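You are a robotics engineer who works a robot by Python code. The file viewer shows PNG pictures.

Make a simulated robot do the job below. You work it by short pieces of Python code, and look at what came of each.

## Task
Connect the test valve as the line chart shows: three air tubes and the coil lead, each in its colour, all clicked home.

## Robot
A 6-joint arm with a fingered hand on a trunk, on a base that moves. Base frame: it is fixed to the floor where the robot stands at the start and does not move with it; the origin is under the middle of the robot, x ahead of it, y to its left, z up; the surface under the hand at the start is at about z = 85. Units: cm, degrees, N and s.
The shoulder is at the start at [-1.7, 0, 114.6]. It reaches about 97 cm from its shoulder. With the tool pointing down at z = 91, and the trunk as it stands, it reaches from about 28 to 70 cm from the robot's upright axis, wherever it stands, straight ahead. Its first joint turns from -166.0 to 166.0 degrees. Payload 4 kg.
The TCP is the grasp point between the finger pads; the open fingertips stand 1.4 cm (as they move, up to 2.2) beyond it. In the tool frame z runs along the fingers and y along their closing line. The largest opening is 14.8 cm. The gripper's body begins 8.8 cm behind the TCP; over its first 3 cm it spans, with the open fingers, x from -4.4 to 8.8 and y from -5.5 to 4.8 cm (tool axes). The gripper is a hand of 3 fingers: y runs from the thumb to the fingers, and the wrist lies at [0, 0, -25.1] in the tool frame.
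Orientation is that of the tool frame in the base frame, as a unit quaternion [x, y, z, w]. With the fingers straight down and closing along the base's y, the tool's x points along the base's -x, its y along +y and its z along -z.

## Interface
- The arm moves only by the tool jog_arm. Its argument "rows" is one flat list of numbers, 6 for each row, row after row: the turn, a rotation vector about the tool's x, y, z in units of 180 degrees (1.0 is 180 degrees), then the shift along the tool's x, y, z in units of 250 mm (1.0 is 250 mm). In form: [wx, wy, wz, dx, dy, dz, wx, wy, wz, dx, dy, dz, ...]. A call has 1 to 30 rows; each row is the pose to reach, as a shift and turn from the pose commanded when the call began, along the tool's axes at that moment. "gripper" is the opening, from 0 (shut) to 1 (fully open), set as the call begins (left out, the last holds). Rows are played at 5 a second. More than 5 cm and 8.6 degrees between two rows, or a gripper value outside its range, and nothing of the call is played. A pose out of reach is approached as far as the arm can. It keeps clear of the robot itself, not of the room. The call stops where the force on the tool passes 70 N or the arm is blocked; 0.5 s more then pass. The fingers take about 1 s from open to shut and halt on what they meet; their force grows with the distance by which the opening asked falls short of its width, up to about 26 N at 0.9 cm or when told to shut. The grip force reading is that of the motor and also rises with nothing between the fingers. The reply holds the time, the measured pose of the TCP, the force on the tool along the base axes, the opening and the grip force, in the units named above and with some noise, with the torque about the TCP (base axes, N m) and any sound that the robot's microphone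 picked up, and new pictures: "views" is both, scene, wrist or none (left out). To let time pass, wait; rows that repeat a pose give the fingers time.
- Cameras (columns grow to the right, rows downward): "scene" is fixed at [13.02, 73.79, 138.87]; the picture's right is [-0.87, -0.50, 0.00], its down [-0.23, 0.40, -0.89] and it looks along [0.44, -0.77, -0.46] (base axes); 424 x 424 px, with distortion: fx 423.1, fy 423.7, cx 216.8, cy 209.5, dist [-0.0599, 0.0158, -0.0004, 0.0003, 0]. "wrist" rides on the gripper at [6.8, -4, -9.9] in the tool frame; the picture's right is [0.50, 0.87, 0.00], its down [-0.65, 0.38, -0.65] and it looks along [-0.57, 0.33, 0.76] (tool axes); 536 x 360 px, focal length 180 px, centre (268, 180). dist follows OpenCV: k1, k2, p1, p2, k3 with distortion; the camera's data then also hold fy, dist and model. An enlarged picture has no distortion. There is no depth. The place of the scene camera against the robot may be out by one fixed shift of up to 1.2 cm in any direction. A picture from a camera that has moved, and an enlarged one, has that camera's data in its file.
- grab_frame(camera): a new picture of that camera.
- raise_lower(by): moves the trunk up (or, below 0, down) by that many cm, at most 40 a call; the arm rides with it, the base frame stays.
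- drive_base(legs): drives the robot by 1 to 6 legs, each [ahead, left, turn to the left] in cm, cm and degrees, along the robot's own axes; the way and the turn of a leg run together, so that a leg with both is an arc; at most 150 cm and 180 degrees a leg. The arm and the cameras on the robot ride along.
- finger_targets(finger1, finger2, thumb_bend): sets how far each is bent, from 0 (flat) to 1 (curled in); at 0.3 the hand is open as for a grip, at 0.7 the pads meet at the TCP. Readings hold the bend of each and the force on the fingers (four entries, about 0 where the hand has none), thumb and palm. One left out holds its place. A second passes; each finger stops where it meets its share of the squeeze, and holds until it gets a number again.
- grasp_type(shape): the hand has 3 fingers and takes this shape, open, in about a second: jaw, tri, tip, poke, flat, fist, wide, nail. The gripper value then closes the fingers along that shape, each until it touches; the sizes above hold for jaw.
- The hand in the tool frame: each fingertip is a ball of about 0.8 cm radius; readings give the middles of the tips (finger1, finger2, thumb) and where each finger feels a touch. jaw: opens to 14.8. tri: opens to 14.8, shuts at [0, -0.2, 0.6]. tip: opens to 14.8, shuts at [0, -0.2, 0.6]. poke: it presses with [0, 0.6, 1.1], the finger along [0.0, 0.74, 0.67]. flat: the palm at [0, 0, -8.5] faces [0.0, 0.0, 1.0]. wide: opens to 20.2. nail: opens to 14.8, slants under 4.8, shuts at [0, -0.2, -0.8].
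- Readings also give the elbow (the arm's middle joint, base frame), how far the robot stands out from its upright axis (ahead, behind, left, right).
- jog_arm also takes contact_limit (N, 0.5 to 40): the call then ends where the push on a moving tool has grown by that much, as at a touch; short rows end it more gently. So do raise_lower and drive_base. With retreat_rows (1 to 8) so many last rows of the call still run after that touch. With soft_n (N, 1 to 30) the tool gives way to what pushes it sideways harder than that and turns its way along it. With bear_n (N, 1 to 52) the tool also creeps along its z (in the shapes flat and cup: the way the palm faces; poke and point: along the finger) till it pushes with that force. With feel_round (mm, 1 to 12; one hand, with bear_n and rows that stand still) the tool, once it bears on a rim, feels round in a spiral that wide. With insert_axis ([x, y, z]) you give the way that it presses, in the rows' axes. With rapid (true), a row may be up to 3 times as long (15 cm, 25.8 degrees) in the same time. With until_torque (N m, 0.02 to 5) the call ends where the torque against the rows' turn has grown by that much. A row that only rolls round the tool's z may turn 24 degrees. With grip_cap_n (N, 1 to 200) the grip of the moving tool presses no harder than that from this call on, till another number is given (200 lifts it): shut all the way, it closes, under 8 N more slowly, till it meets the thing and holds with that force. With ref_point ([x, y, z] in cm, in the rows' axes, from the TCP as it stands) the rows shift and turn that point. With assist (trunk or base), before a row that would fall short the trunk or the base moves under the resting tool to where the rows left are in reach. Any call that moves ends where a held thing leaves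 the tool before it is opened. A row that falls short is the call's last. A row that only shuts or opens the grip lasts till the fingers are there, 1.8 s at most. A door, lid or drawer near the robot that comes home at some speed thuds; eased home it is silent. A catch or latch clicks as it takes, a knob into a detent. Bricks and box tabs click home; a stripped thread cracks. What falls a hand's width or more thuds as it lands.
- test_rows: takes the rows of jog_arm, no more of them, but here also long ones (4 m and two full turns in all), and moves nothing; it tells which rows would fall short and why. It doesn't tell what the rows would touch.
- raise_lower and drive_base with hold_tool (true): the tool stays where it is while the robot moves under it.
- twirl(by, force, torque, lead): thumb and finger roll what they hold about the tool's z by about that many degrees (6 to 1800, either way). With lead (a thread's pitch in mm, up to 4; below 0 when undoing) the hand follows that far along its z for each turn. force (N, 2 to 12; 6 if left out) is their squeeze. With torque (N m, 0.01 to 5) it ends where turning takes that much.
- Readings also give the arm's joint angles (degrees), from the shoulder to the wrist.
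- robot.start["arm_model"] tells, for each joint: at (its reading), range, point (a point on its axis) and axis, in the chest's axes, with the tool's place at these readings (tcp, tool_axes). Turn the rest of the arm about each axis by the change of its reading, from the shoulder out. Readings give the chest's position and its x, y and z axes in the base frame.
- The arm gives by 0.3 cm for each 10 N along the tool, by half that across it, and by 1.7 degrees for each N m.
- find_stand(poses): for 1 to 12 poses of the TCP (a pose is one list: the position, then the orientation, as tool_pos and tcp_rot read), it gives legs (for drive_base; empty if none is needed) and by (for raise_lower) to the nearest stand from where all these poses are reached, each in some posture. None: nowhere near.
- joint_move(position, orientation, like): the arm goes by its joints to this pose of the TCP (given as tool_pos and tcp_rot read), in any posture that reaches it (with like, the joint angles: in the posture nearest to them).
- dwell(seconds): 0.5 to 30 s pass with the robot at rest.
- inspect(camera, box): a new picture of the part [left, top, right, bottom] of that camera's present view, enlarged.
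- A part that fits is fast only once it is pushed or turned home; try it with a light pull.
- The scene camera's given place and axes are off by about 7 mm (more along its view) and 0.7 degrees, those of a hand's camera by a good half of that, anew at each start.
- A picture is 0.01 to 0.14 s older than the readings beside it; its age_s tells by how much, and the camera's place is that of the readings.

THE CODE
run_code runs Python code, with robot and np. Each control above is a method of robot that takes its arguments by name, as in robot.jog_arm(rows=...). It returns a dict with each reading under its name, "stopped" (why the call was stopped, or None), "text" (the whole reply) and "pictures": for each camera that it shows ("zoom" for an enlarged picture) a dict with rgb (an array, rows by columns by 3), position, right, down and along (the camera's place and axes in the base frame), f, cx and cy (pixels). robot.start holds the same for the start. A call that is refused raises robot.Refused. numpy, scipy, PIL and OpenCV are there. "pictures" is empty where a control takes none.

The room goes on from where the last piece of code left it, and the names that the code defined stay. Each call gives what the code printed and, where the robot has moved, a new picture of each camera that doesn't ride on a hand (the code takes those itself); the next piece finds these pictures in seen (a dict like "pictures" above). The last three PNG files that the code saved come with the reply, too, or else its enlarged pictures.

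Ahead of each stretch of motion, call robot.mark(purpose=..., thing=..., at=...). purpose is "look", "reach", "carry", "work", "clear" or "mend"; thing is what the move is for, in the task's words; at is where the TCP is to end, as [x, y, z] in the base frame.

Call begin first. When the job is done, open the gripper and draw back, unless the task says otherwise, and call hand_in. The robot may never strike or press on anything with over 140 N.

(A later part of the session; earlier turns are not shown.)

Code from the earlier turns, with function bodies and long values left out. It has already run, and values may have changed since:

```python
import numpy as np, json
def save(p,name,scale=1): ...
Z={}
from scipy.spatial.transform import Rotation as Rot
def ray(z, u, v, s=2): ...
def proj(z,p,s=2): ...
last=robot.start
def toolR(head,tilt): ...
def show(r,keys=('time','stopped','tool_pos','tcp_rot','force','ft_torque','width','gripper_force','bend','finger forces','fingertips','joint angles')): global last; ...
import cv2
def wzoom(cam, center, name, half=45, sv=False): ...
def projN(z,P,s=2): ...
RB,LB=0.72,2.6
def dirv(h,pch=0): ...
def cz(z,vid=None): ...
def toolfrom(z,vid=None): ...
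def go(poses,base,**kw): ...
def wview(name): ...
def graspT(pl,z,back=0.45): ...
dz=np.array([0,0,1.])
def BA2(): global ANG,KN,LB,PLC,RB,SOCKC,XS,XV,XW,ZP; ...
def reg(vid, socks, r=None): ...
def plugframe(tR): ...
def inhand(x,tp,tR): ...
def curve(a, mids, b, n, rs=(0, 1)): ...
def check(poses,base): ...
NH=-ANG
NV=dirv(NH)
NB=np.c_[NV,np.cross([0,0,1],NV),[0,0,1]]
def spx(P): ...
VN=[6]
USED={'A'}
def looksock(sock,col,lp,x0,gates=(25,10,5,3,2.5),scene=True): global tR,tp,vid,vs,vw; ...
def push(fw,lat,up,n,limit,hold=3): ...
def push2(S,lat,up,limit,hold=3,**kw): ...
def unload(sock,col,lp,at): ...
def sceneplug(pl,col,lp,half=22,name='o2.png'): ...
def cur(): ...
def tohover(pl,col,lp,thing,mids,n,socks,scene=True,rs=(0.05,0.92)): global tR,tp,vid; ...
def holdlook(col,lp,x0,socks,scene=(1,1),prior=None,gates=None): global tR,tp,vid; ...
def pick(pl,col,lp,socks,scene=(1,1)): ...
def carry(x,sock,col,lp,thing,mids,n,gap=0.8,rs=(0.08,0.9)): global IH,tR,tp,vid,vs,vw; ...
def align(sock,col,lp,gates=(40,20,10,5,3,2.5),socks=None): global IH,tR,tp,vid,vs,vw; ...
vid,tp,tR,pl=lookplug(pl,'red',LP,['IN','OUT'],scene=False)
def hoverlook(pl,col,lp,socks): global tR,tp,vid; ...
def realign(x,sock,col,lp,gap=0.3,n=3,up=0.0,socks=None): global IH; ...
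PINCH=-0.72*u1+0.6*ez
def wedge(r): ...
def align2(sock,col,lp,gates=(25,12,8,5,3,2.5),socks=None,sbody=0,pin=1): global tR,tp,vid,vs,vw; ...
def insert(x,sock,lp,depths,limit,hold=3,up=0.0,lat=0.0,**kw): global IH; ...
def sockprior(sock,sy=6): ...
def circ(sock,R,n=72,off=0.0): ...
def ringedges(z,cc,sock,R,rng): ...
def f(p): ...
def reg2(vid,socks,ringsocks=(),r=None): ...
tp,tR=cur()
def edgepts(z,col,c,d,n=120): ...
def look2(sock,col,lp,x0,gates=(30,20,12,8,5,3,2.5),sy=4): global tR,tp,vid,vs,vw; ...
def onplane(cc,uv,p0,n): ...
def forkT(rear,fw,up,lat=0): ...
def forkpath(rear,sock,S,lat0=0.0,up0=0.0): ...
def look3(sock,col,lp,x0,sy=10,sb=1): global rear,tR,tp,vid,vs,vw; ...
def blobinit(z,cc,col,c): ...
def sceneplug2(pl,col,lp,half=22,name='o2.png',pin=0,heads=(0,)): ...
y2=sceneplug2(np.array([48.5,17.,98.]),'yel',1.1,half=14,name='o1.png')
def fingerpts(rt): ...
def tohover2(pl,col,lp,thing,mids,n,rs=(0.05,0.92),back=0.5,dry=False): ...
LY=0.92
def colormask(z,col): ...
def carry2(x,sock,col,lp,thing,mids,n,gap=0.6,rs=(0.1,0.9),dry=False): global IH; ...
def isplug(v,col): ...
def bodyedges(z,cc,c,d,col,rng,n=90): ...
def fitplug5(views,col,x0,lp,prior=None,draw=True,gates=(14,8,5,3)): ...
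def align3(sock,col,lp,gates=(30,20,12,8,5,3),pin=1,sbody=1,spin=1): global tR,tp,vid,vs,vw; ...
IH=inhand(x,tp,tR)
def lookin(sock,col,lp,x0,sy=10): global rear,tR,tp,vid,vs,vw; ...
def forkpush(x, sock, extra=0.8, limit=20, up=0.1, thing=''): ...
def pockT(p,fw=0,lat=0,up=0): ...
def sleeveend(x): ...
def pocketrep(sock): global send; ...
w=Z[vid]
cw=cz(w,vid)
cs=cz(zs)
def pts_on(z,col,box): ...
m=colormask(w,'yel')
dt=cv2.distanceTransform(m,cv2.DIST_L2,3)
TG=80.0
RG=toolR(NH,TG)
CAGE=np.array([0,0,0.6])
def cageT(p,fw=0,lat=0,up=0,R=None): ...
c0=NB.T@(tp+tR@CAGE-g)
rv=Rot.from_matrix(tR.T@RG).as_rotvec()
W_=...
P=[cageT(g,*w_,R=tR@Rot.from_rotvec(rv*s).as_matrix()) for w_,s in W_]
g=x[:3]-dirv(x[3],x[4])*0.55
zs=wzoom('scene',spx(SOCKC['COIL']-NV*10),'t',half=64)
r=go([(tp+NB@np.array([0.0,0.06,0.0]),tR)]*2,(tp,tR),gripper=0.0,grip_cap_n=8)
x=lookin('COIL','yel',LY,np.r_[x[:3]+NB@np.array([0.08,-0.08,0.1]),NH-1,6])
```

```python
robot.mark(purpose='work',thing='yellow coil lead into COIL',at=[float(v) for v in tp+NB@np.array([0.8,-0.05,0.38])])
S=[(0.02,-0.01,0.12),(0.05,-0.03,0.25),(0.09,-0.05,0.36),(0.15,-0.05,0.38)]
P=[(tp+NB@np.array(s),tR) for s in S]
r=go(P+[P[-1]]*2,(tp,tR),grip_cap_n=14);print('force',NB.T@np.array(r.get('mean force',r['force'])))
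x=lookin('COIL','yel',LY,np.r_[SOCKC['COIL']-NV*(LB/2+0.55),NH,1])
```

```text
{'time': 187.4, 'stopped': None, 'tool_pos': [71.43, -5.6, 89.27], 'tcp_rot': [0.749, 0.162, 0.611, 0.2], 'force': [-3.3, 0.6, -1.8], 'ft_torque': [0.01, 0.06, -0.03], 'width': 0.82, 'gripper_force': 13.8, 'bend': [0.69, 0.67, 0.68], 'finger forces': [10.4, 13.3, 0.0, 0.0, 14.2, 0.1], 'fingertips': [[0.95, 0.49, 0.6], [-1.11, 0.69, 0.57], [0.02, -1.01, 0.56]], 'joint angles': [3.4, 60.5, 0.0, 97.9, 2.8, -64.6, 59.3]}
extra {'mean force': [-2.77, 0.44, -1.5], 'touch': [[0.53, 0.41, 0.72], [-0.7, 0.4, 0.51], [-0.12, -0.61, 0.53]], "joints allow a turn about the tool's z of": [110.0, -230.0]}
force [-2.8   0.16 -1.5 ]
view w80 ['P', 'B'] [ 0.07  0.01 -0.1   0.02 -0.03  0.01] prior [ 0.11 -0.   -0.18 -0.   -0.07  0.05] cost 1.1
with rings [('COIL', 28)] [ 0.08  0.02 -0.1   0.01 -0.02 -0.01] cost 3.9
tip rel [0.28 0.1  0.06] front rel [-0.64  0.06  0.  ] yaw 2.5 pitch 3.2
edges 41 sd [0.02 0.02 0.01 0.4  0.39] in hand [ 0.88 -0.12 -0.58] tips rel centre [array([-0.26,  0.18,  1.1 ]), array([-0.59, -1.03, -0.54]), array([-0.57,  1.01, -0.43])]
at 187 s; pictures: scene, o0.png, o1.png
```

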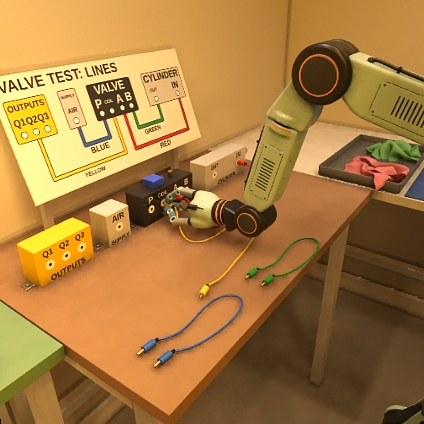

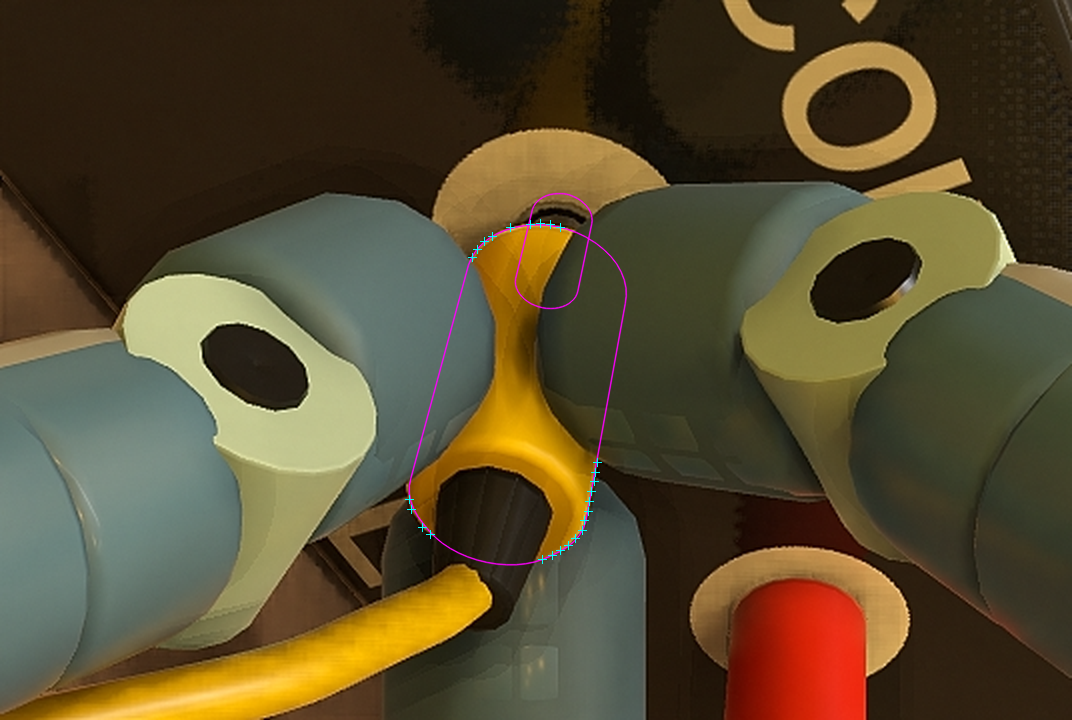

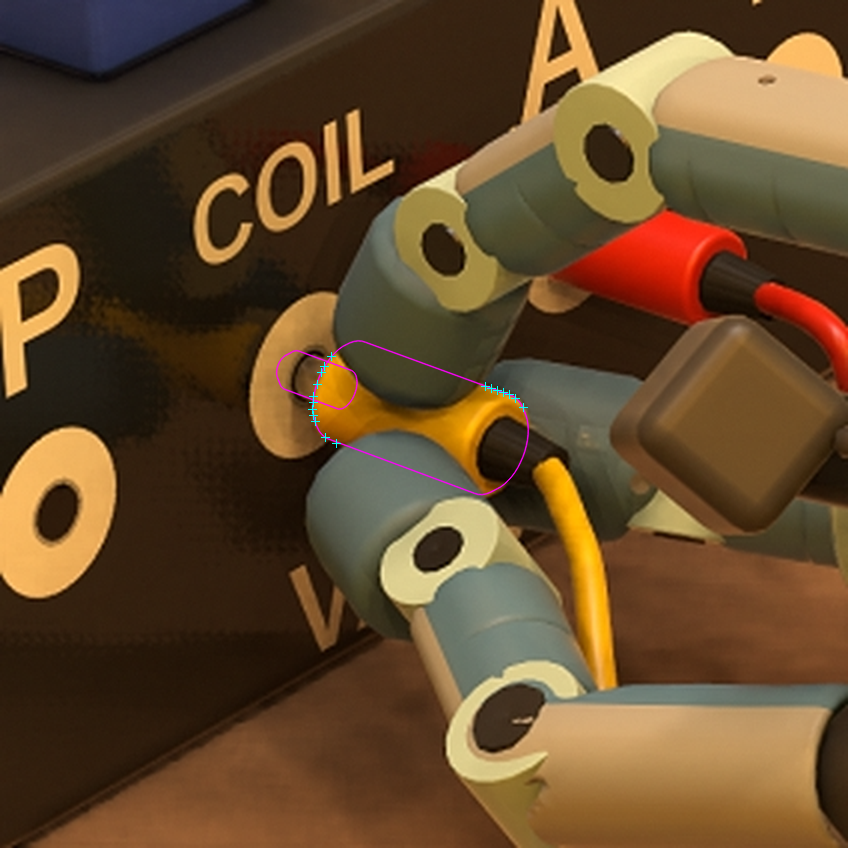

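```python
def presshome(x,sock,S,limit=20,k=1.0,lat=0,up=0,**kw):
    d=dirv(x[3],x[4]);ax=np.cross(d,NV)*k;P=[]
    for i,s in enumerate(S):
        t=min(1,(i+1)/3);Q=Rot.from_rotvec(ax*t).as_matrix()
        P.append((SOCKC[sock]+Q@(tp-SOCKC[sock])+NB@np.array([s,lat*t,up*t]),Q@tR))
    r=go(P+[P[-1]]*2,(tp,tR),contact_limit=limit,**kw);print('force',NB.T@np.array(r.get('mean force',r['force'])),'heard',r.get('heard'))
    return r
r=presshome(x,'COIL',[0.05,0.13,0.25,0.37,0.49,0.61,0.73,0.85,0.97,1.09,1.2],limit=21,up=-0.03,grip_cap_n=200)
x=lookin('COIL','yel',LY,np.r_[SOCKC['COIL']-NV*(LB/2+0.1),NH,0])
```

```text
{'time': 190.2, 'stopped': None, 'tool_pos': [72.19, -5.55, 89.45], 'tcp_rot': [0.769, 0.149, 0.587, 0.206], 'force': [-11.1, 1.8, 0.5], 'ft_torque': [0.0, -0.02, 0.05], 'width': 0.79, 'gripper_force': 26.3, 'bend': [0.7, 0.67, 0.68], 'finger forces': [23.1, 26.0, 0.0, 0.0, 25.7, 0.0], 'fingertips': [[0.85, 0.44, 0.52], [-1.11, 0.69, 0.57], [-0.05, -1.06, 0.49]], 'joint angles': [2.2, 59.2, 0.0, 96.6, 7.1, -58.9, 57.7]}
extra {'mean force': [-11.75, 1.89, 0.22], 'touch': [[0.41, 0.39, 0.66], [-0.78, 0.38, 0.51], [-0.1, -0.58, 0.53]], "joints allow a turn about the tool's z of": [110.0, -230.0], 'heard': 'snap'}
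force [-11.88   0.68   0.22] heard snap
view w81 ['P', 'B'] [ 0.01  0.11 -0.06  0.13 -0.01 -0.07] prior [ 0.04  0.09 -0.14  0.12 -0.   -0.05] cost 2.3
with rings [('COIL', 13)] [ 0.02  0.12 -0.06  0.12 -0.01 -0.08] cost 3.8
tip rel [1.02 0.11 0.1 ] front rel [0.11 0.04 0.02] yaw 4.6 pitch 4.6
edges 28 sd [0.05 0.05 0.03 1.49 1.2 ] in hand [ 0.85 -0.28 -0.7 ] tips rel centre [array([-0.32,  0.35,  1.14]), array([-0.68, -0.84, -0.4 ]), array([-0.65,  1.2 , -0.35])]
at 190 s; pictures: scene, o0.png, o1.png
```

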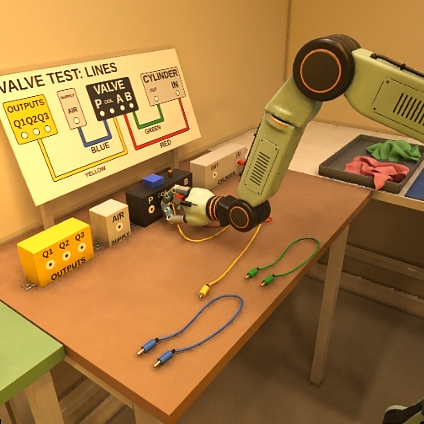

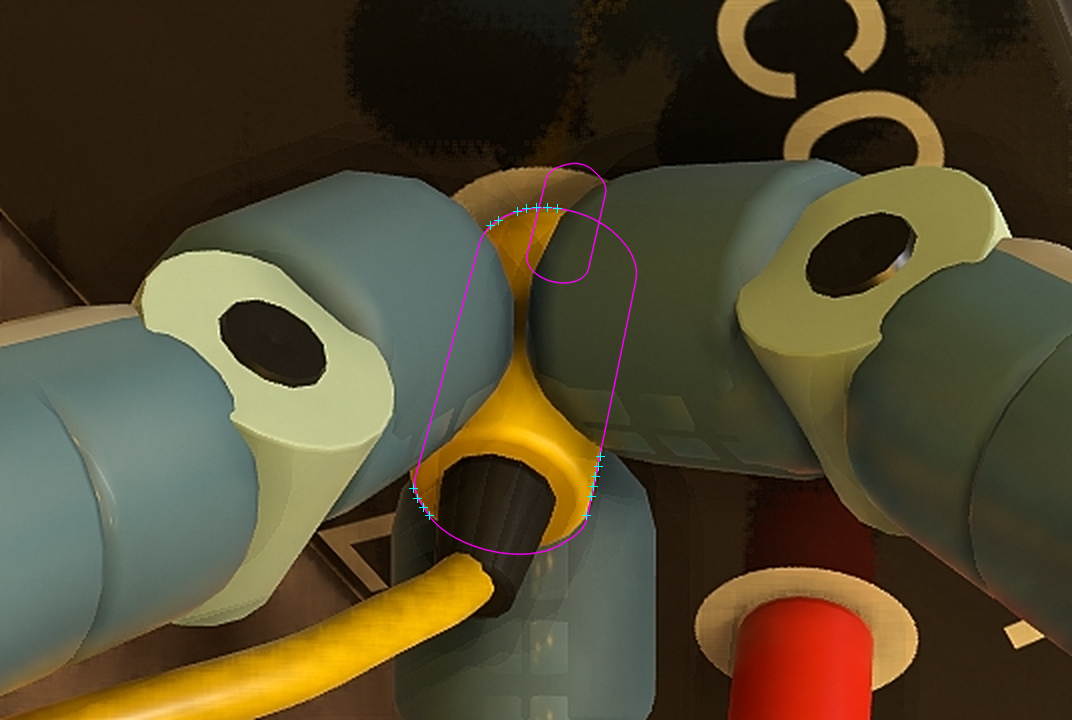

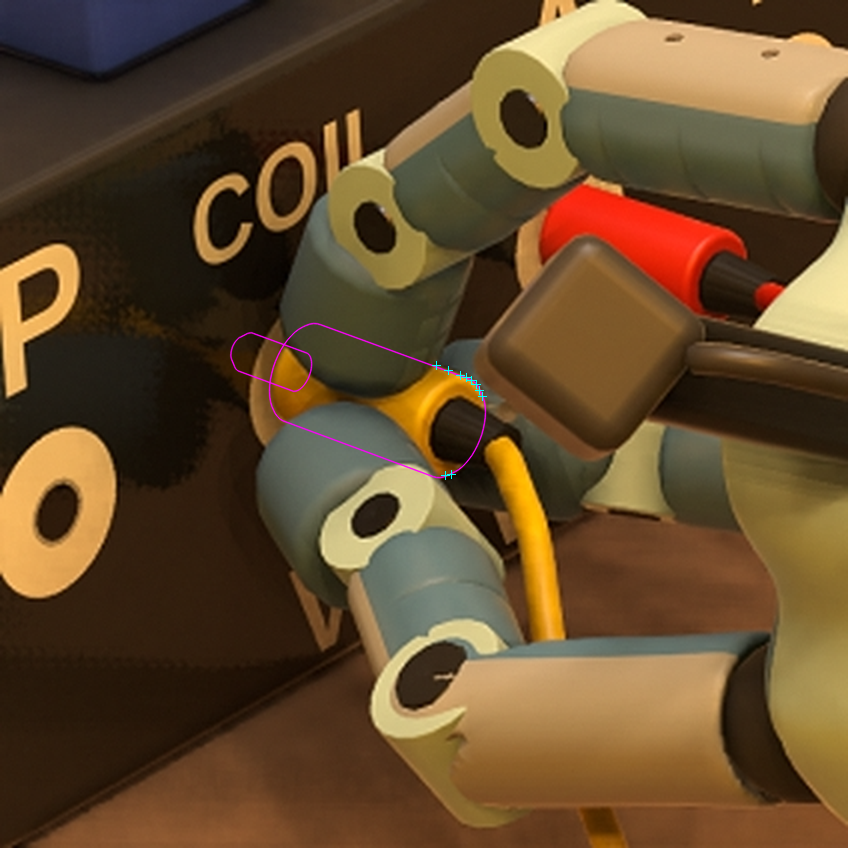

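```python
def pulltest(F0,F=4.0):
    s=(F0+F)*0.037;P=[(tp-NV*s*f_,tR) for f_ in (0.35,0.7,0.9,1,1,1)]
    r=go(P,(tp,tR));print('force',NB.T@np.array(r.get('mean force',r['force'])),'heard',r.get('heard'));return r
r=pulltest(11.9)
x=lookin('COIL','yel',LY,np.r_[SOCKC['COIL']-NV*(LB/2),NH,0],sy=3)
```

```text
{'time': 191.5, 'stopped': None, 'tool_pos': [72.11, -5.52, 89.45], 'tcp_rot': [0.768, 0.148, 0.588, 0.207], 'force': [-1.7, -0.2, -0.3], 'ft_torque': [0.0, 0.03, 0.03], 'width': 0.79, 'gripper_force': 18.1, 'bend': [0.7, 0.67, 0.68], 'finger forces': [18.7, 21.5, 0.1, 0.0, 20.6, 0.0], 'fingertips': [[0.85, 0.42, 0.46], [-1.11, 0.69, 0.57], [-0.05, -1.06, 0.49]], 'joint angles': [2.2, 59.1, 0.0, 97.0, 7.0, -59.5, 57.7]}
extra {'mean force': [-0.6, -0.05, -0.02], 'touch': [[0.32, 0.34, 0.52], [-0.82, 0.46, 0.54], [-0.14, -0.62, 0.56]], "joints allow a turn about the tool's z of": [110.0, -230.0]}
force [-0.59 -0.11 -0.02] heard None
view w82 ['P', 'B'] [ 0.06  0.04 -0.17  0.09 -0.06 -0.03] prior [ 0.06  0.05 -0.24  0.1  -0.13 -0.03] cost 2.2
with rings [('COIL', 13)] [ 0.06  0.04 -0.17  0.09 -0.05 -0.02] cost 3.4
tip rel [0.92 0.09 0.06] front rel [-0.    0.08  0.04] yaw 0.6 pitch 0.9
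edges 28 sd [0.03 0.03 0.02 0.59 0.58] in hand [ 0.82 -0.15 -0.59] tips rel centre [array([-0.31,  0.23,  1.05]), array([-0.61, -0.98, -0.49]), array([-0.59,  1.07, -0.44])]
at 192 s; pictures: scene, o0.png, o1.png
```

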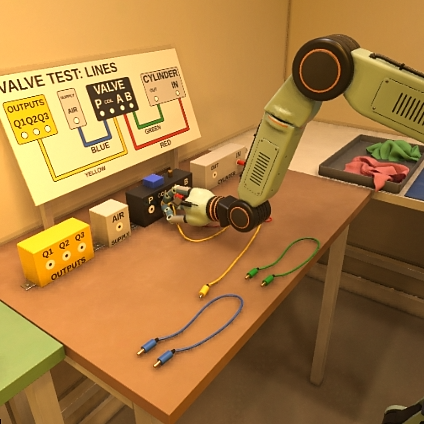

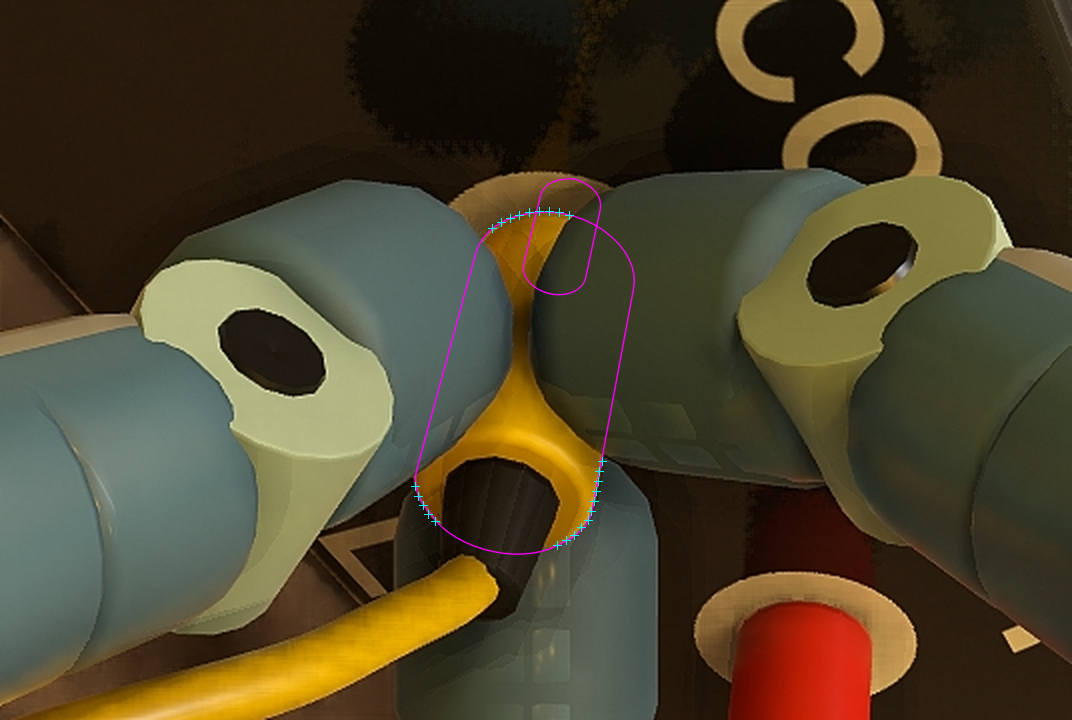

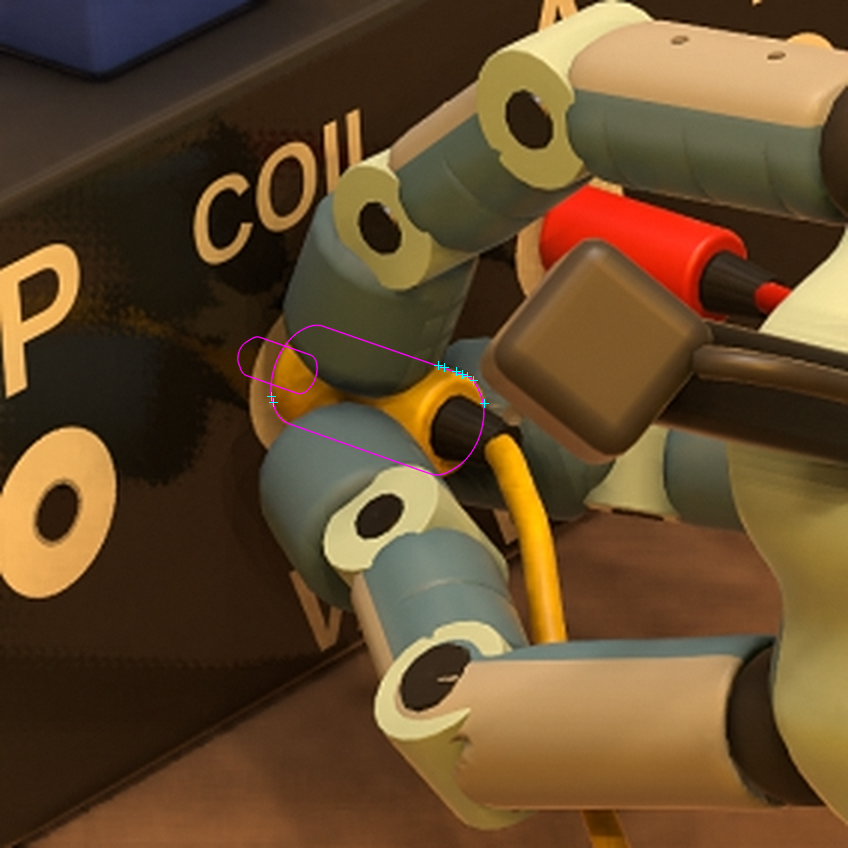

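```python
def pulltest(F0,F=4.0):
    s=(F0+F)*0.052;P=[(tp-NV*s*f_,tR) for f_ in ((0.35,0.7,0.9,1,1,1) if F0>3 else (0.5,1,1,1))]
    r=go(P,(tp,tR));print('force',NB.T@np.array(r.get('mean force',r['force'])),'heard',r.get('heard'));return r
r=pulltest(0.6)
x=lookin('COIL','yel',LY,x,sy=3)
y2=sceneplug2(y2,'yel',LY,half=14,name='o1.png')
```

```text
{'time': 192.6, 'stopped': None, 'tool_pos': [72.08, -5.5, 89.45], 'tcp_rot': [0.768, 0.148, 0.588, 0.207], 'force': [3.1, 0.1, 0.2], 'ft_torque': [-0.02, -0.01, -0.02], 'width': 0.74, 'gripper_force': 25.9, 'bend': [0.7, 0.67, 0.68], 'finger forces': [19.8, 23.5, 0.1, 0.0, 22.4, 0.0], 'fingertips': [[0.85, 0.42, 0.46], [-1.11, 0.69, 0.57], [-0.05, -1.06, 0.49]], 'joint angles': [2.1, 59.1, 0.0, 97.2, 7.1, -59.6, 57.7]}
extra {'mean force': [2.43, -0.49, -0.02], 'touch': [[0.42, 0.27, 0.64], [-0.78, 0.33, 0.52], [-0.07, -0.59, 0.49]], "joints allow a turn about the tool's z of": [110.0, -230.0]}
force [ 2.47 -0.24 -0.02] heard None
view w83 ['P', 'B'] [ 0.06  0.03 -0.16  0.1  -0.04 -0.03] prior [ 0.06  0.05 -0.24  0.12 -0.09 -0.03] cost 2.1
with rings [('COIL', 14)] [ 0.06  0.03 -0.16  0.1  -0.04 -0.03] cost 3.2
tip rel [0.94 0.07 0.03] front rel [0.02 0.06 0.02] yaw 0.5 pitch 0.5
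edges 28 sd [0.03 0.03 0.02 0.65 0.73] in hand [ 0.87 -0.18 -0.63] tips rel centre [array([-0.37,  0.26,  1.07]), array([-0.67, -0.95, -0.47]), array([-0.64,  1.1 , -0.42])]
yel [48.68 16.33 85.72 99.89  0.01] [0.01 0.01 0.01 0.17 0.1 ]
at 193 s; pictures: scene, o0.png, o1.png
```

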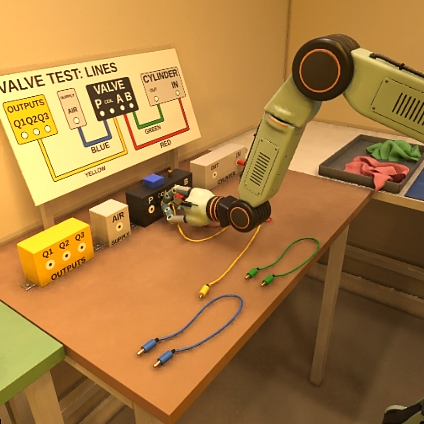

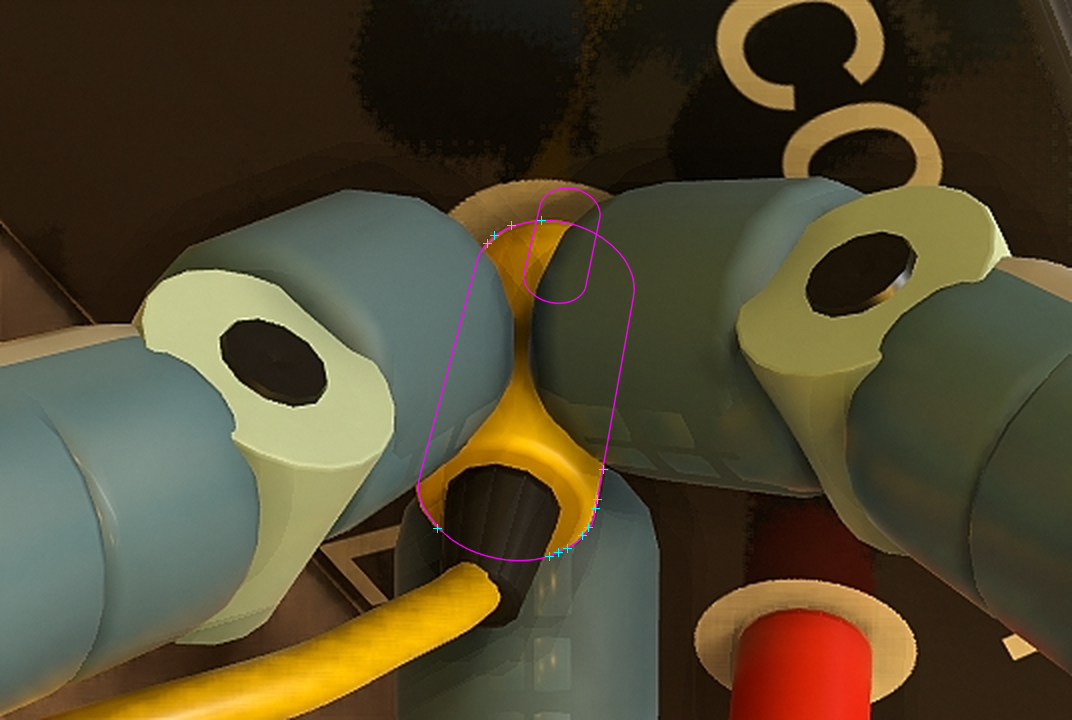

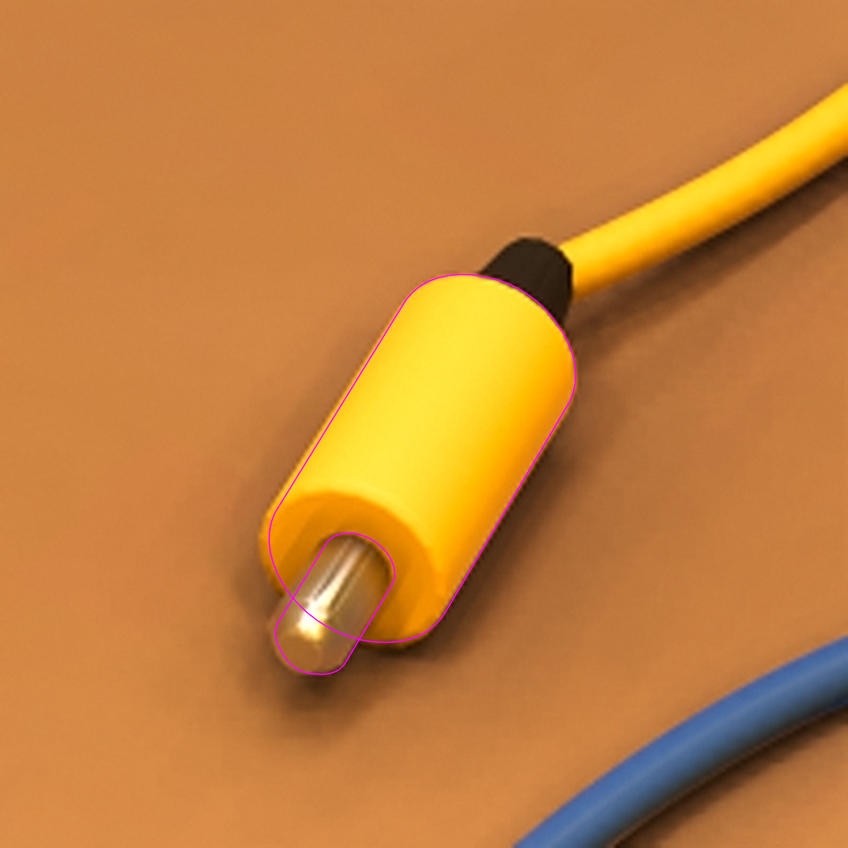

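```python
def release_to(pl,thing,at_thing,mids,n,rs=(0.12,0.94),back=0.5,dry=False):
    T=graspT(pl,ZP+0.3+2.0,back=back);a=cur()
    first=[(a[0],a[1])]+[(a[0]+NB@np.array(s),a[1]) for s in ((-0.25,0,0.05),(-0.9,0,0.25),(-1.9,0,0.6))]
    b=first[-1];poses=curve(b,[b[0]+NB@np.array(m) for m in mids[:-1]]+[T[0]+np.array(mids[-1])],T,n,rs=rs)
    check(first+poses[:26],a)
    print('path',np.array([p[0] for p in poses[1::3]]).round(0).tolist(),'max step',max(np.linalg.norm(p[0]-q[0]) for p,q in zip(poses,poses[1:])))
    if dry: return
    robot.mark(purpose='clear',thing=at_thing,at=[float(v) for v in b[0]])
    r=go(first,a,gripper=0.135)
    robot.mark(purpose='reach',thing=thing,at=[float(v) for v in T[0]-dz*2.0])
    return go(poses,b)
y2=np.array([48.7,16.35,99.3])
release_to(y2,'yellow coil lead, second plug','yellow coil lead in COIL',[(-7,0.5,7),(0,-4,12)],26,rs=(0.02,0.96),dry=True)
```

```text
joints min [   2.   39.    0.   93. -120.  -68.   58.    0.] max [ 16.  59.   0. 116.   7. -59.  92.   0.] step [ 2.  2.  0.  2. 10.  1.  3.  0.]
every row is in reach
fingertips at the last pose, as now bent (base frame): [[48.3, 16.7, 89.5], [49.7, 16.1, 88.1], [47.7, 15.7, 88.3]]
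path [[70.0, -5.0, 91.0], [68.0, -5.0, 92.0], [65.0, -3.0, 94.0], [60.0, 1.0, 96.0], [55.0, 6.0, 97.0], [51.0, 11.0, 95.0], [49.0, 14.0, 93.0], [49.0, 15.0, 90.0], [49.0, 16.0, 89.0]] max step 2.3270369333985013
at 193 s; pictures: scene
```

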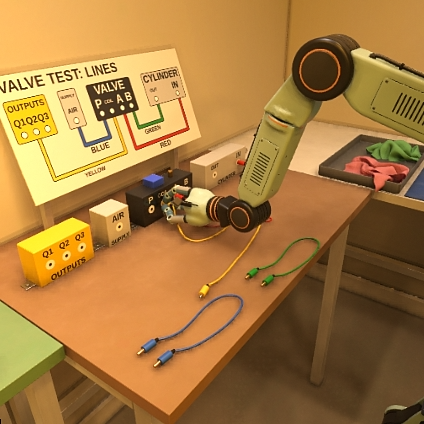

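```python
r=release_to(y2,'yellow coil lead, second plug','yellow coil lead in COIL',[(-7,0.5,7),(0,-4,12)],26,rs=(0.02,0.96))
def hoverlook2(pl,col,lp,socks,scene=True):
    global vid,tp,tR
    VN[0]+=1;vid='w%d'%VN[0];w=wview(vid);obs=reg(vid,[s for s in socks if s not in USED])
    tp,tR=toolfrom(w,vid);c=np.r_[pl[:2],ZP]
    z=wzoom('wrist',proj(cz(w,vid),c+dirv(pl[2])*0.3,1),vid+'p');cc=cz(z,vid)
    x,sd=fitplug5([(z,cc,1,1)],col,np.r_[c,pl[2],0],lp,prior=lambda x:np.r_[(x[2]-ZP)/0.01,x[4]/0.1,(x[:2]-c[:2])/0.15,(x[3]-pl[2])/1.0],gates=(30,20,12,6,3));print('plug',x,sd)
    d=dirv(x[3]);B=np.c_[d,np.cross([0,0,1],d),[0,0,1]]
    print('pinch rel',B.T@(tp+tR@PINCH-x[:3]),'tips',[B.T@(tp+tR@np.array(t)-x[:3]) for t in last['fingertips'][1:]])
    return np.array([x[0],x[1],x[3]])
pl=hoverlook2(y2,'yel',LY,['Q1','Q2','Q3','AIR'])
zs=wzoom('scene',spx(SOCKC['COIL']-NV*2),'t',half=30);save(zs,'s.png',2)
```

```text
joints min [   2.   39.    0.   93. -120.  -68.   58.    0.] max [ 16.  59.   0. 116.   7. -59.  92.   0.] step [ 2.  2.  0.  2. 10.  1.  3.  0.]
every row is in reach
fingertips at the last pose, as now bent (base frame): [[48.3, 16.7, 89.5], [49.7, 16.1, 88.1], [47.7, 15.7, 88.3]]
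path [[70.0, -5.0, 91.0], [68.0, -5.0, 92.0], [65.0, -3.0, 94.0], [60.0, 1.0, 96.0], [55.0, 6.0, 97.0], [51.0, 11.0, 95.0], [49.0, 14.0, 93.0], [49.0, 15.0, 90.0], [49.0, 16.0, 89.0]] max step 2.3270369333985013
{'time': 194.5, 'stopped': None, 'tool_pos': [70.06, -5.28, 90.14], 'tcp_rot': [0.768, 0.148, 0.588, 0.206], 'force': [0.4, 0.1, 0.3], 'ft_torque': [0.03, -0.01, 0.0], 'width': 2.0, 'gripper_force': 0.1, 'bend': [0.65, 0.64, 0.65], 'finger forces': [0.1, 0.0, 0.0, 0.0, 0.0, 0.1], 'fingertips': [[1.56, 0.78, 0.47], [-1.56, 0.92, 0.59], [0.06, -1.85, 0.69]], 'joint angles': [2.0, 57.0, 0.0, 101.9, 7.1, -62.2, 58.0]}
extra {"joints allow a turn about the tool's z of": [110.0, -230.0]}
{'time': 200.1, 'stopped': None, 'tool_pos': [48.64, 15.83, 89.11], 'tcp_rot': [0.377, 0.803, 0.38, -0.263], 'force': [0.4, 0.2, -0.9], 'ft_torque': [0.0, 0.0, 0.03], 'width': 1.99, 'gripper_force': 0.0, 'bend': [0.65, 0.65, 0.65], 'finger forces': [0.0, 0.0, 0.0, 0.0, 0.0, 0.1], 'fingertips': [[1.56, 0.78, 0.47], [-1.49, 0.91, 0.65], [0.06, -1.85, 0.69]], 'joint angles': [4.7, 51.3, 0.0, 93.0, -119.6, -66.9, 91.1]}
extra {"joints allow a turn about the tool's z of": [80.0, -260.0]}
view w84 ['Q3'] [ 0.07  0.06 -0.06  0.02 -0.    0.01] prior [ 0.11  0.18  0.01  0.09 -0.1   0.09] cost 2.2
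plug [48.69 16.27 85.72 99.14 -0.02] [0.01 0.01 0.01 0.14 0.1 ]
pinch rel [-0.46  0.18  2.38] tips [array([-0.47, -1.36,  2.26]), array([-0.49,  1.81,  2.21])]
at 200 s; pictures: scene, o0.png, s.png
```

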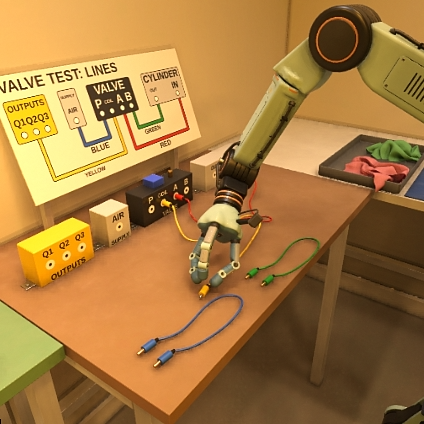

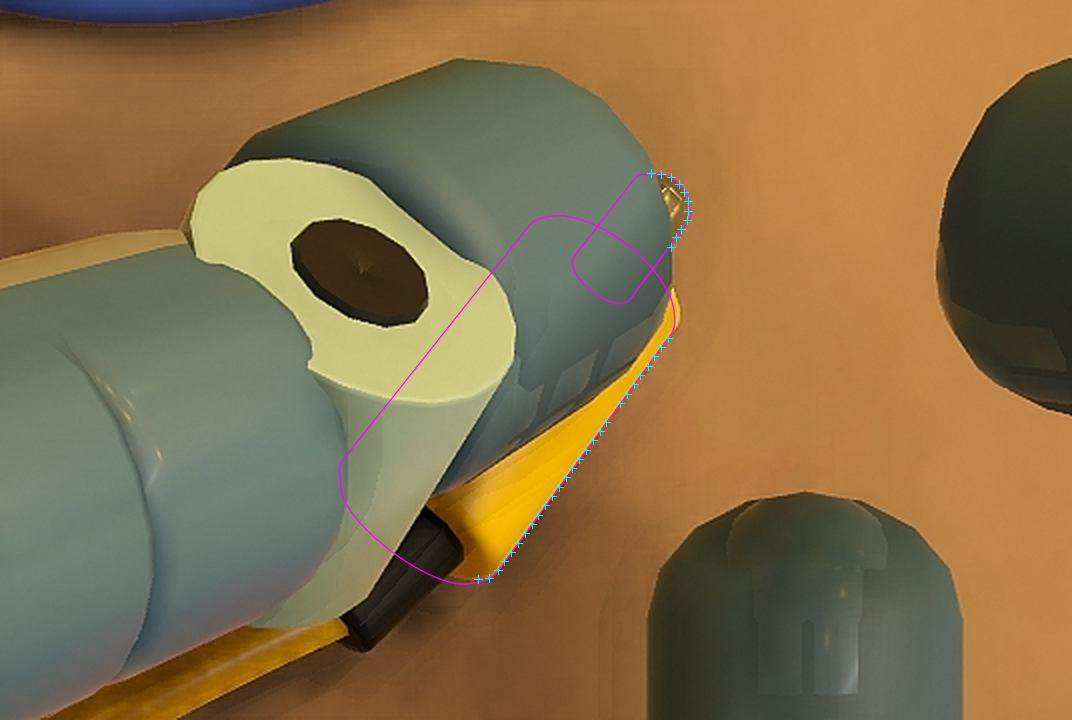

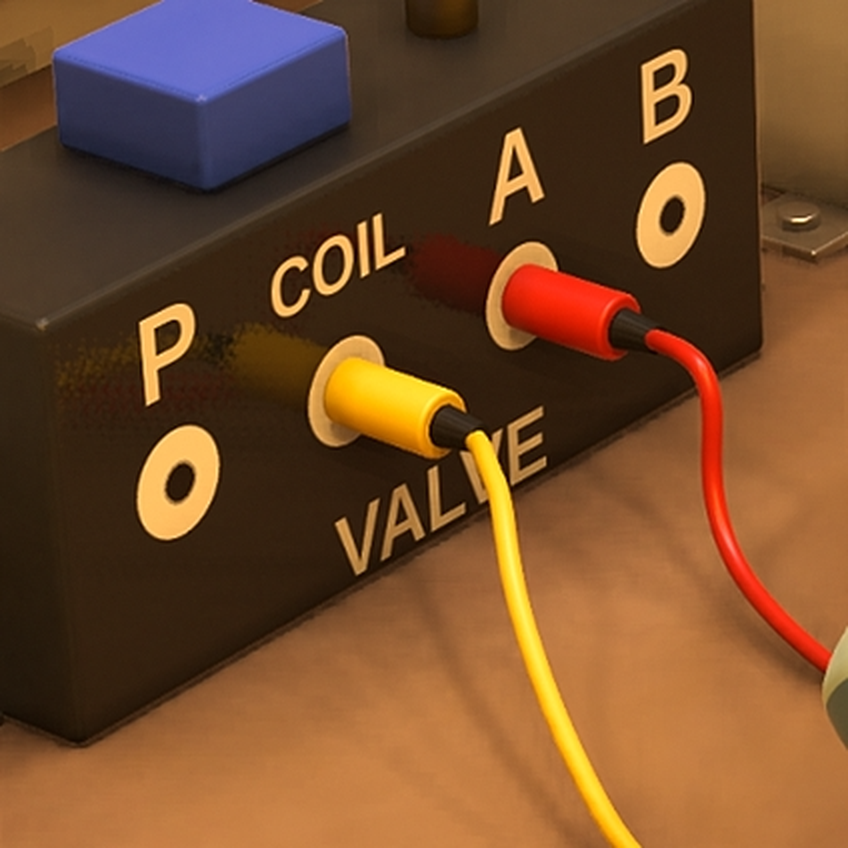

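```python
def pick2(pl,col,lp,socks,cap=10,back=0.5,scene=(1,1)):
    global IH
    T=graspT(pl,ZP+0.3,back=back)
    poses=[(T[0]+dz*h,T[1]) for h in (1.5,1.0,0.55,0.25,0.05,-0.1,-0.2)]
    r=go(poses,(tp,tR),contact_limit=9)
    r=go([(tp,tR)]*3,(tp,tR),gripper=0.045,grip_cap_n=cap);print(wedge(r))
    r=robot.finger_targets(finger1=0.68);show(r);print(wedge(r))
    return heldlook(np.r_[pl[:2],ZP+0.05,pl[2]+1,0],col,lp,socks,scene)
def heldlook(x0,col,lp,socks,scene=(1,1)):
    global vid,tp,tR,IH
    VN[0]+=1;vid='w%d'%VN[0];w=wview(vid);obs=reg(vid,[s for s in socks if s not in USED]);tp,tR=toolfrom(w,vid)
    z=wzoom('wrist',proj(cz(w,vid),x0[:3]+dirv(x0[3],x0[4])*0.5,1),vid+'p',half=50);zs=wzoom('scene',spx(x0[:3]),vid+'s',half=26)
    save(zs,'s.png',2)
    x,sd=fitplug5([(z,cz(z,vid),1,1)],col,x0,lp,prior=lambda x:np.r_[(x[:2]-x0[:2])/0.2,(x[2]-x0[2])/0.06,(x[3]-x0[3])/4,x[4]/2],gates=(30,20,12,8,5,3))
    B=plugframe(tR);d=B.T@dirv(x[3],x[4]);IH=inhand(x,tp,tR)
    print('plug',x,'sd',sd);print('in hand: centre',B.T@(x[:3]-tp),'yaw',round(np.degrees(np.arctan2(d[1],d[0])),1),'pitch',round(np.degrees(np.arcsin(d[2])),1),'tips rel',[B.T@(tp+tR@np.array(t)-x[:3]) for t in last['fingertips']])
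    return x
x=pick2(pl,'yel',LY,['Q1','Q2','Q3','AIR'])
```

```text
{'time': 202.1, 'stopped': None, 'tool_pos': [48.81, 15.71, 86.82], 'tcp_rot': [0.381, 0.801, 0.38, -0.263], 'force': [-1.2, -0.4, 6.0], 'ft_torque': [0.04, 0.09, 0.04], 'width': 1.97, 'gripper_force': 0.0, 'bend': [0.65, 0.65, 0.65], 'finger forces': [0.0, 0.9, 0.0, 0.1, 4.9, 0.0], 'fingertips': [[1.56, 0.78, 0.47], [-1.49, 0.91, 0.65], [-0.01, -1.53, 0.46]], 'joint angles': [4.8, 54.1, 0.0, 91.7, -118.7, -66.1, 89.9]}
extra {'touch': [None, [-2.21, 0.75, 1.13], [-0.46, -1.8, 1.43]], "joints allow a turn about the tool's z of": [80.0, -260.0]}
{'time': 203.2, 'stopped': None, 'tool_pos': [48.78, 15.75, 86.82], 'tcp_rot': [0.381, 0.801, 0.38, -0.262], 'force': [0.8, -0.1, 0.2], 'ft_torque': [0.01, -0.01, -0.02], 'width': 1.32, 'gripper_force': 4.8, 'bend': [0.72, 0.68, 0.66], 'finger forces': [0.1, 4.5, 0.1, 0.0, 5.1, 0.0], 'fingertips': [[0.53, 0.32, 0.18], [-1.03, 0.9, 0.46], [-0.01, -1.33, 0.51]], 'joint angles': [4.8, 54.2, 0.0, 91.7, -118.6, -65.9, 89.7]}
extra {'mean force': [-0.38, -0.39, 2.6], 'touch': [None, [-0.95, 0.31, 0.55], [-0.43, -0.9, 0.73]], "joints allow a turn about the tool's z of": [80.0, -260.0]}
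(23.0, 2.45)
{'time': 204.2, 'stopped': None, 'tool_pos': [48.78, 15.76, 86.83], 'tcp_rot': [0.381, 0.801, 0.38, -0.262], 'force': [0.9, -0.1, 0.2], 'ft_torque': [0.01, -0.01, 0.0], 'width': 0.67, 'gripper_force': 5.0, 'bend': [0.68, 0.68, 0.66], 'finger forces': [0.0, 4.5, 0.1, 0.1, 5.1, 0.0], 'fingertips': [[0.91, 0.57, 0.63], [-0.98, 0.83, 0.5], [-0.01, -1.33, 0.51]], 'joint angles': [4.8, 54.2, 0.0, 91.7, -118.6, -65.9, 89.7]}
extra {'mean force': [0.22, 0.15, 0.44], 'touch': [None, [-0.92, 0.22, 0.6], [-0.41, -0.99, 0.75]]}
(27.2, 2.37)
view w85 [] [-0.01  0.05  0.01 -0.01  0.04  0.09] prior [-0.02  0.08  0.02 -0.03  0.1   0.22] cost 1.4
plug [ 48.64  16.47  85.79 100.76  -2.49] sd [0.02 0.03 0.03 0.35 0.35]
in hand: centre [ 0.74  0.02 -1.02] yaw 1.8 pitch -2.5 tips rel [array([ 0.39, -0.05,  1.54]), array([-0.58, -1.22,  0.38]), array([-0.71,  1.13,  0.18])]
at 204 s; pictures: scene, s.png, o0.png
```

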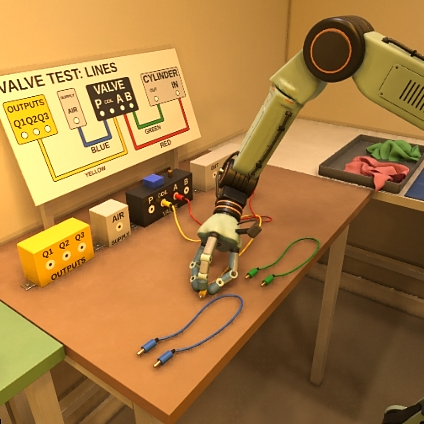

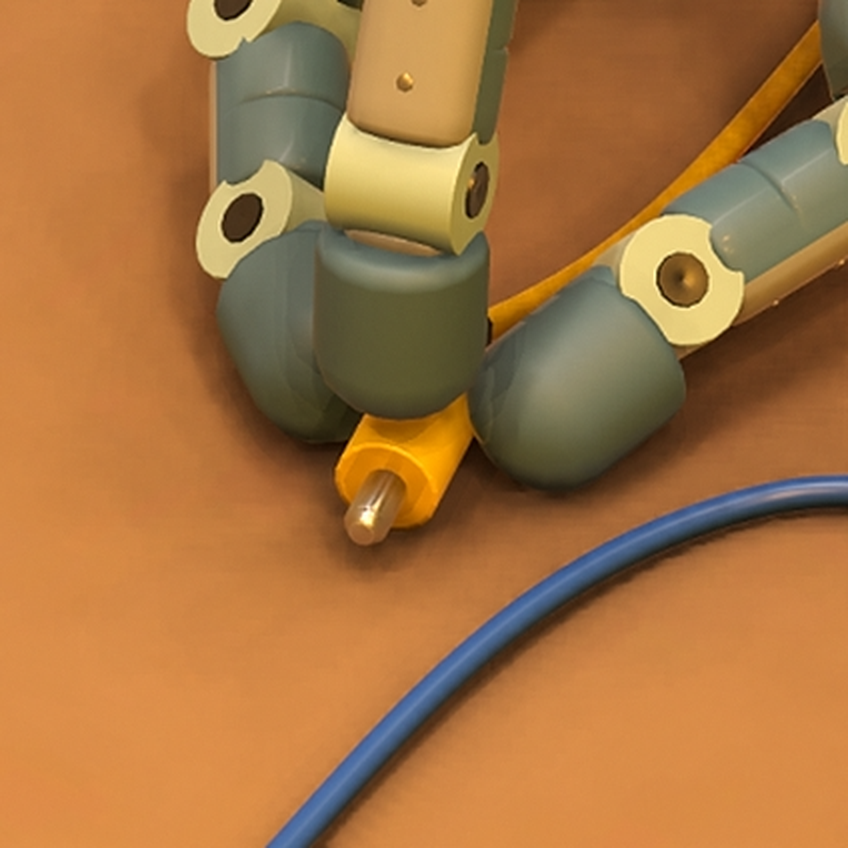

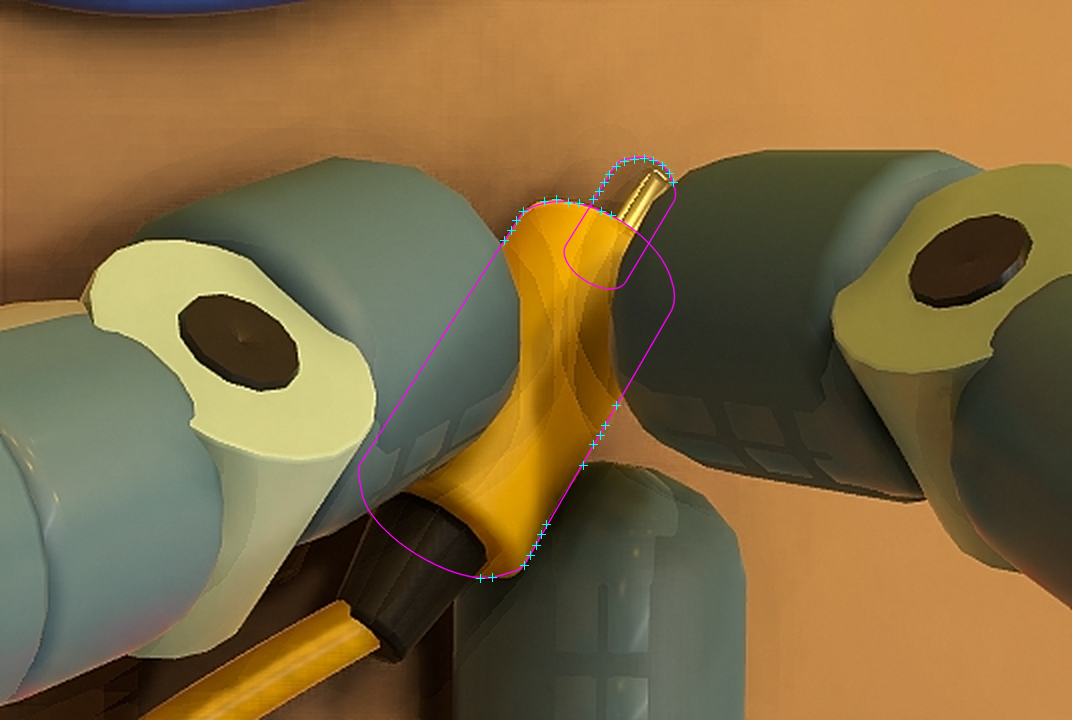

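```python
r=carry2(x,'Q2','yel',LY,'yellow coil lead to Q2',[(1,1,8),(-9,4.5,2.5)],29,rs=(0.05,0.93))
x=align3('Q2','yel',LY)
```

```text
joints min [ -28.   42.    0.   74. -119.  -66.   11.    0.] max [  5.  59.   0. 109.  69. -29.  92.   0.] step [ 3.  2.  0.  4. 15.  3.  9.  0.]
every row is in reach
fingertips at the last pose, as now bent (base frame): [[75.0, 24.5, 90.8], [73.9, 23.5, 89.4], [74.1, 25.8, 89.3]]
path [[48.9, 15.9, 87.5], [49.2, 16.1, 88.3], [49.9, 16.7, 89.4], [51.1, 17.7, 90.6], [53.1, 19.2, 91.6], [55.7, 20.9, 92.2], [58.7, 22.7, 92.5], [61.9, 24.3, 92.4], [65.1, 25.4, 92.1], [67.9, 25.9, 91.6], [70.2, 25.9, 91.2], [71.9, 25.6, 90.8], [72.9, 25.2, 90.5], [73.6, 24.9, 90.3]] max step 1.7946425244434625
{'time': 210.4, 'stopped': None, 'tool_pos': [73.88, 24.69, 90.07], 'tcp_rot': [0.861, 0.171, 0.454, 0.153], 'force': [-1.0, -0.6, -0.7], 'ft_torque': [-0.02, -0.03, 0.02], 'width': 0.66, 'gripper_force': 3.3, 'bend': [0.68, 0.68, 0.66], 'finger forces': [0.1, 3.8, 0.0, 0.0, 3.4, 0.0], 'fingertips': [[0.97, 0.45, 0.56], [-0.98, 0.83, 0.5], [-0.01, -1.33, 0.51]], 'joint angles': [-26.3, 59.4, 0.0, 73.8, 69.2, -31.7, 11.4]}
extra {'touch': [None, [-0.93, 0.17, 0.63], [-0.42, -0.87, 0.59]], "joints allow a turn about the tool's z of": [160.0, -180.0]}
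wedge (20.4, 2.37)
view w86 ['Q1', 'Q2', 'AIR'] [-0.31 -0.08  0.16  0.66  0.    0.52] prior [ 0.06  0.03 -0.22  0.09  0.15  0.01] cost 398.6
predicted: tip rel [-0.89  0.03  0.11] front rel [-1.81  0.02  0.11] yaw 0.6 pitch -0.1
tip rel [-0.96  0.2   0.08] front rel [-1.88  0.16  0.08] yaw 2.1 pitch -0.2
[0.02 0.03 0.03 0.3  0.32]
in hand [ 0.67  0.13 -1.05] was [ 0.74  0.02 -1.02]
wrist socket dot off by cm None
scene socket dot off by cm None
at 211 s; pictures: scene, o0.png, o1.png
```

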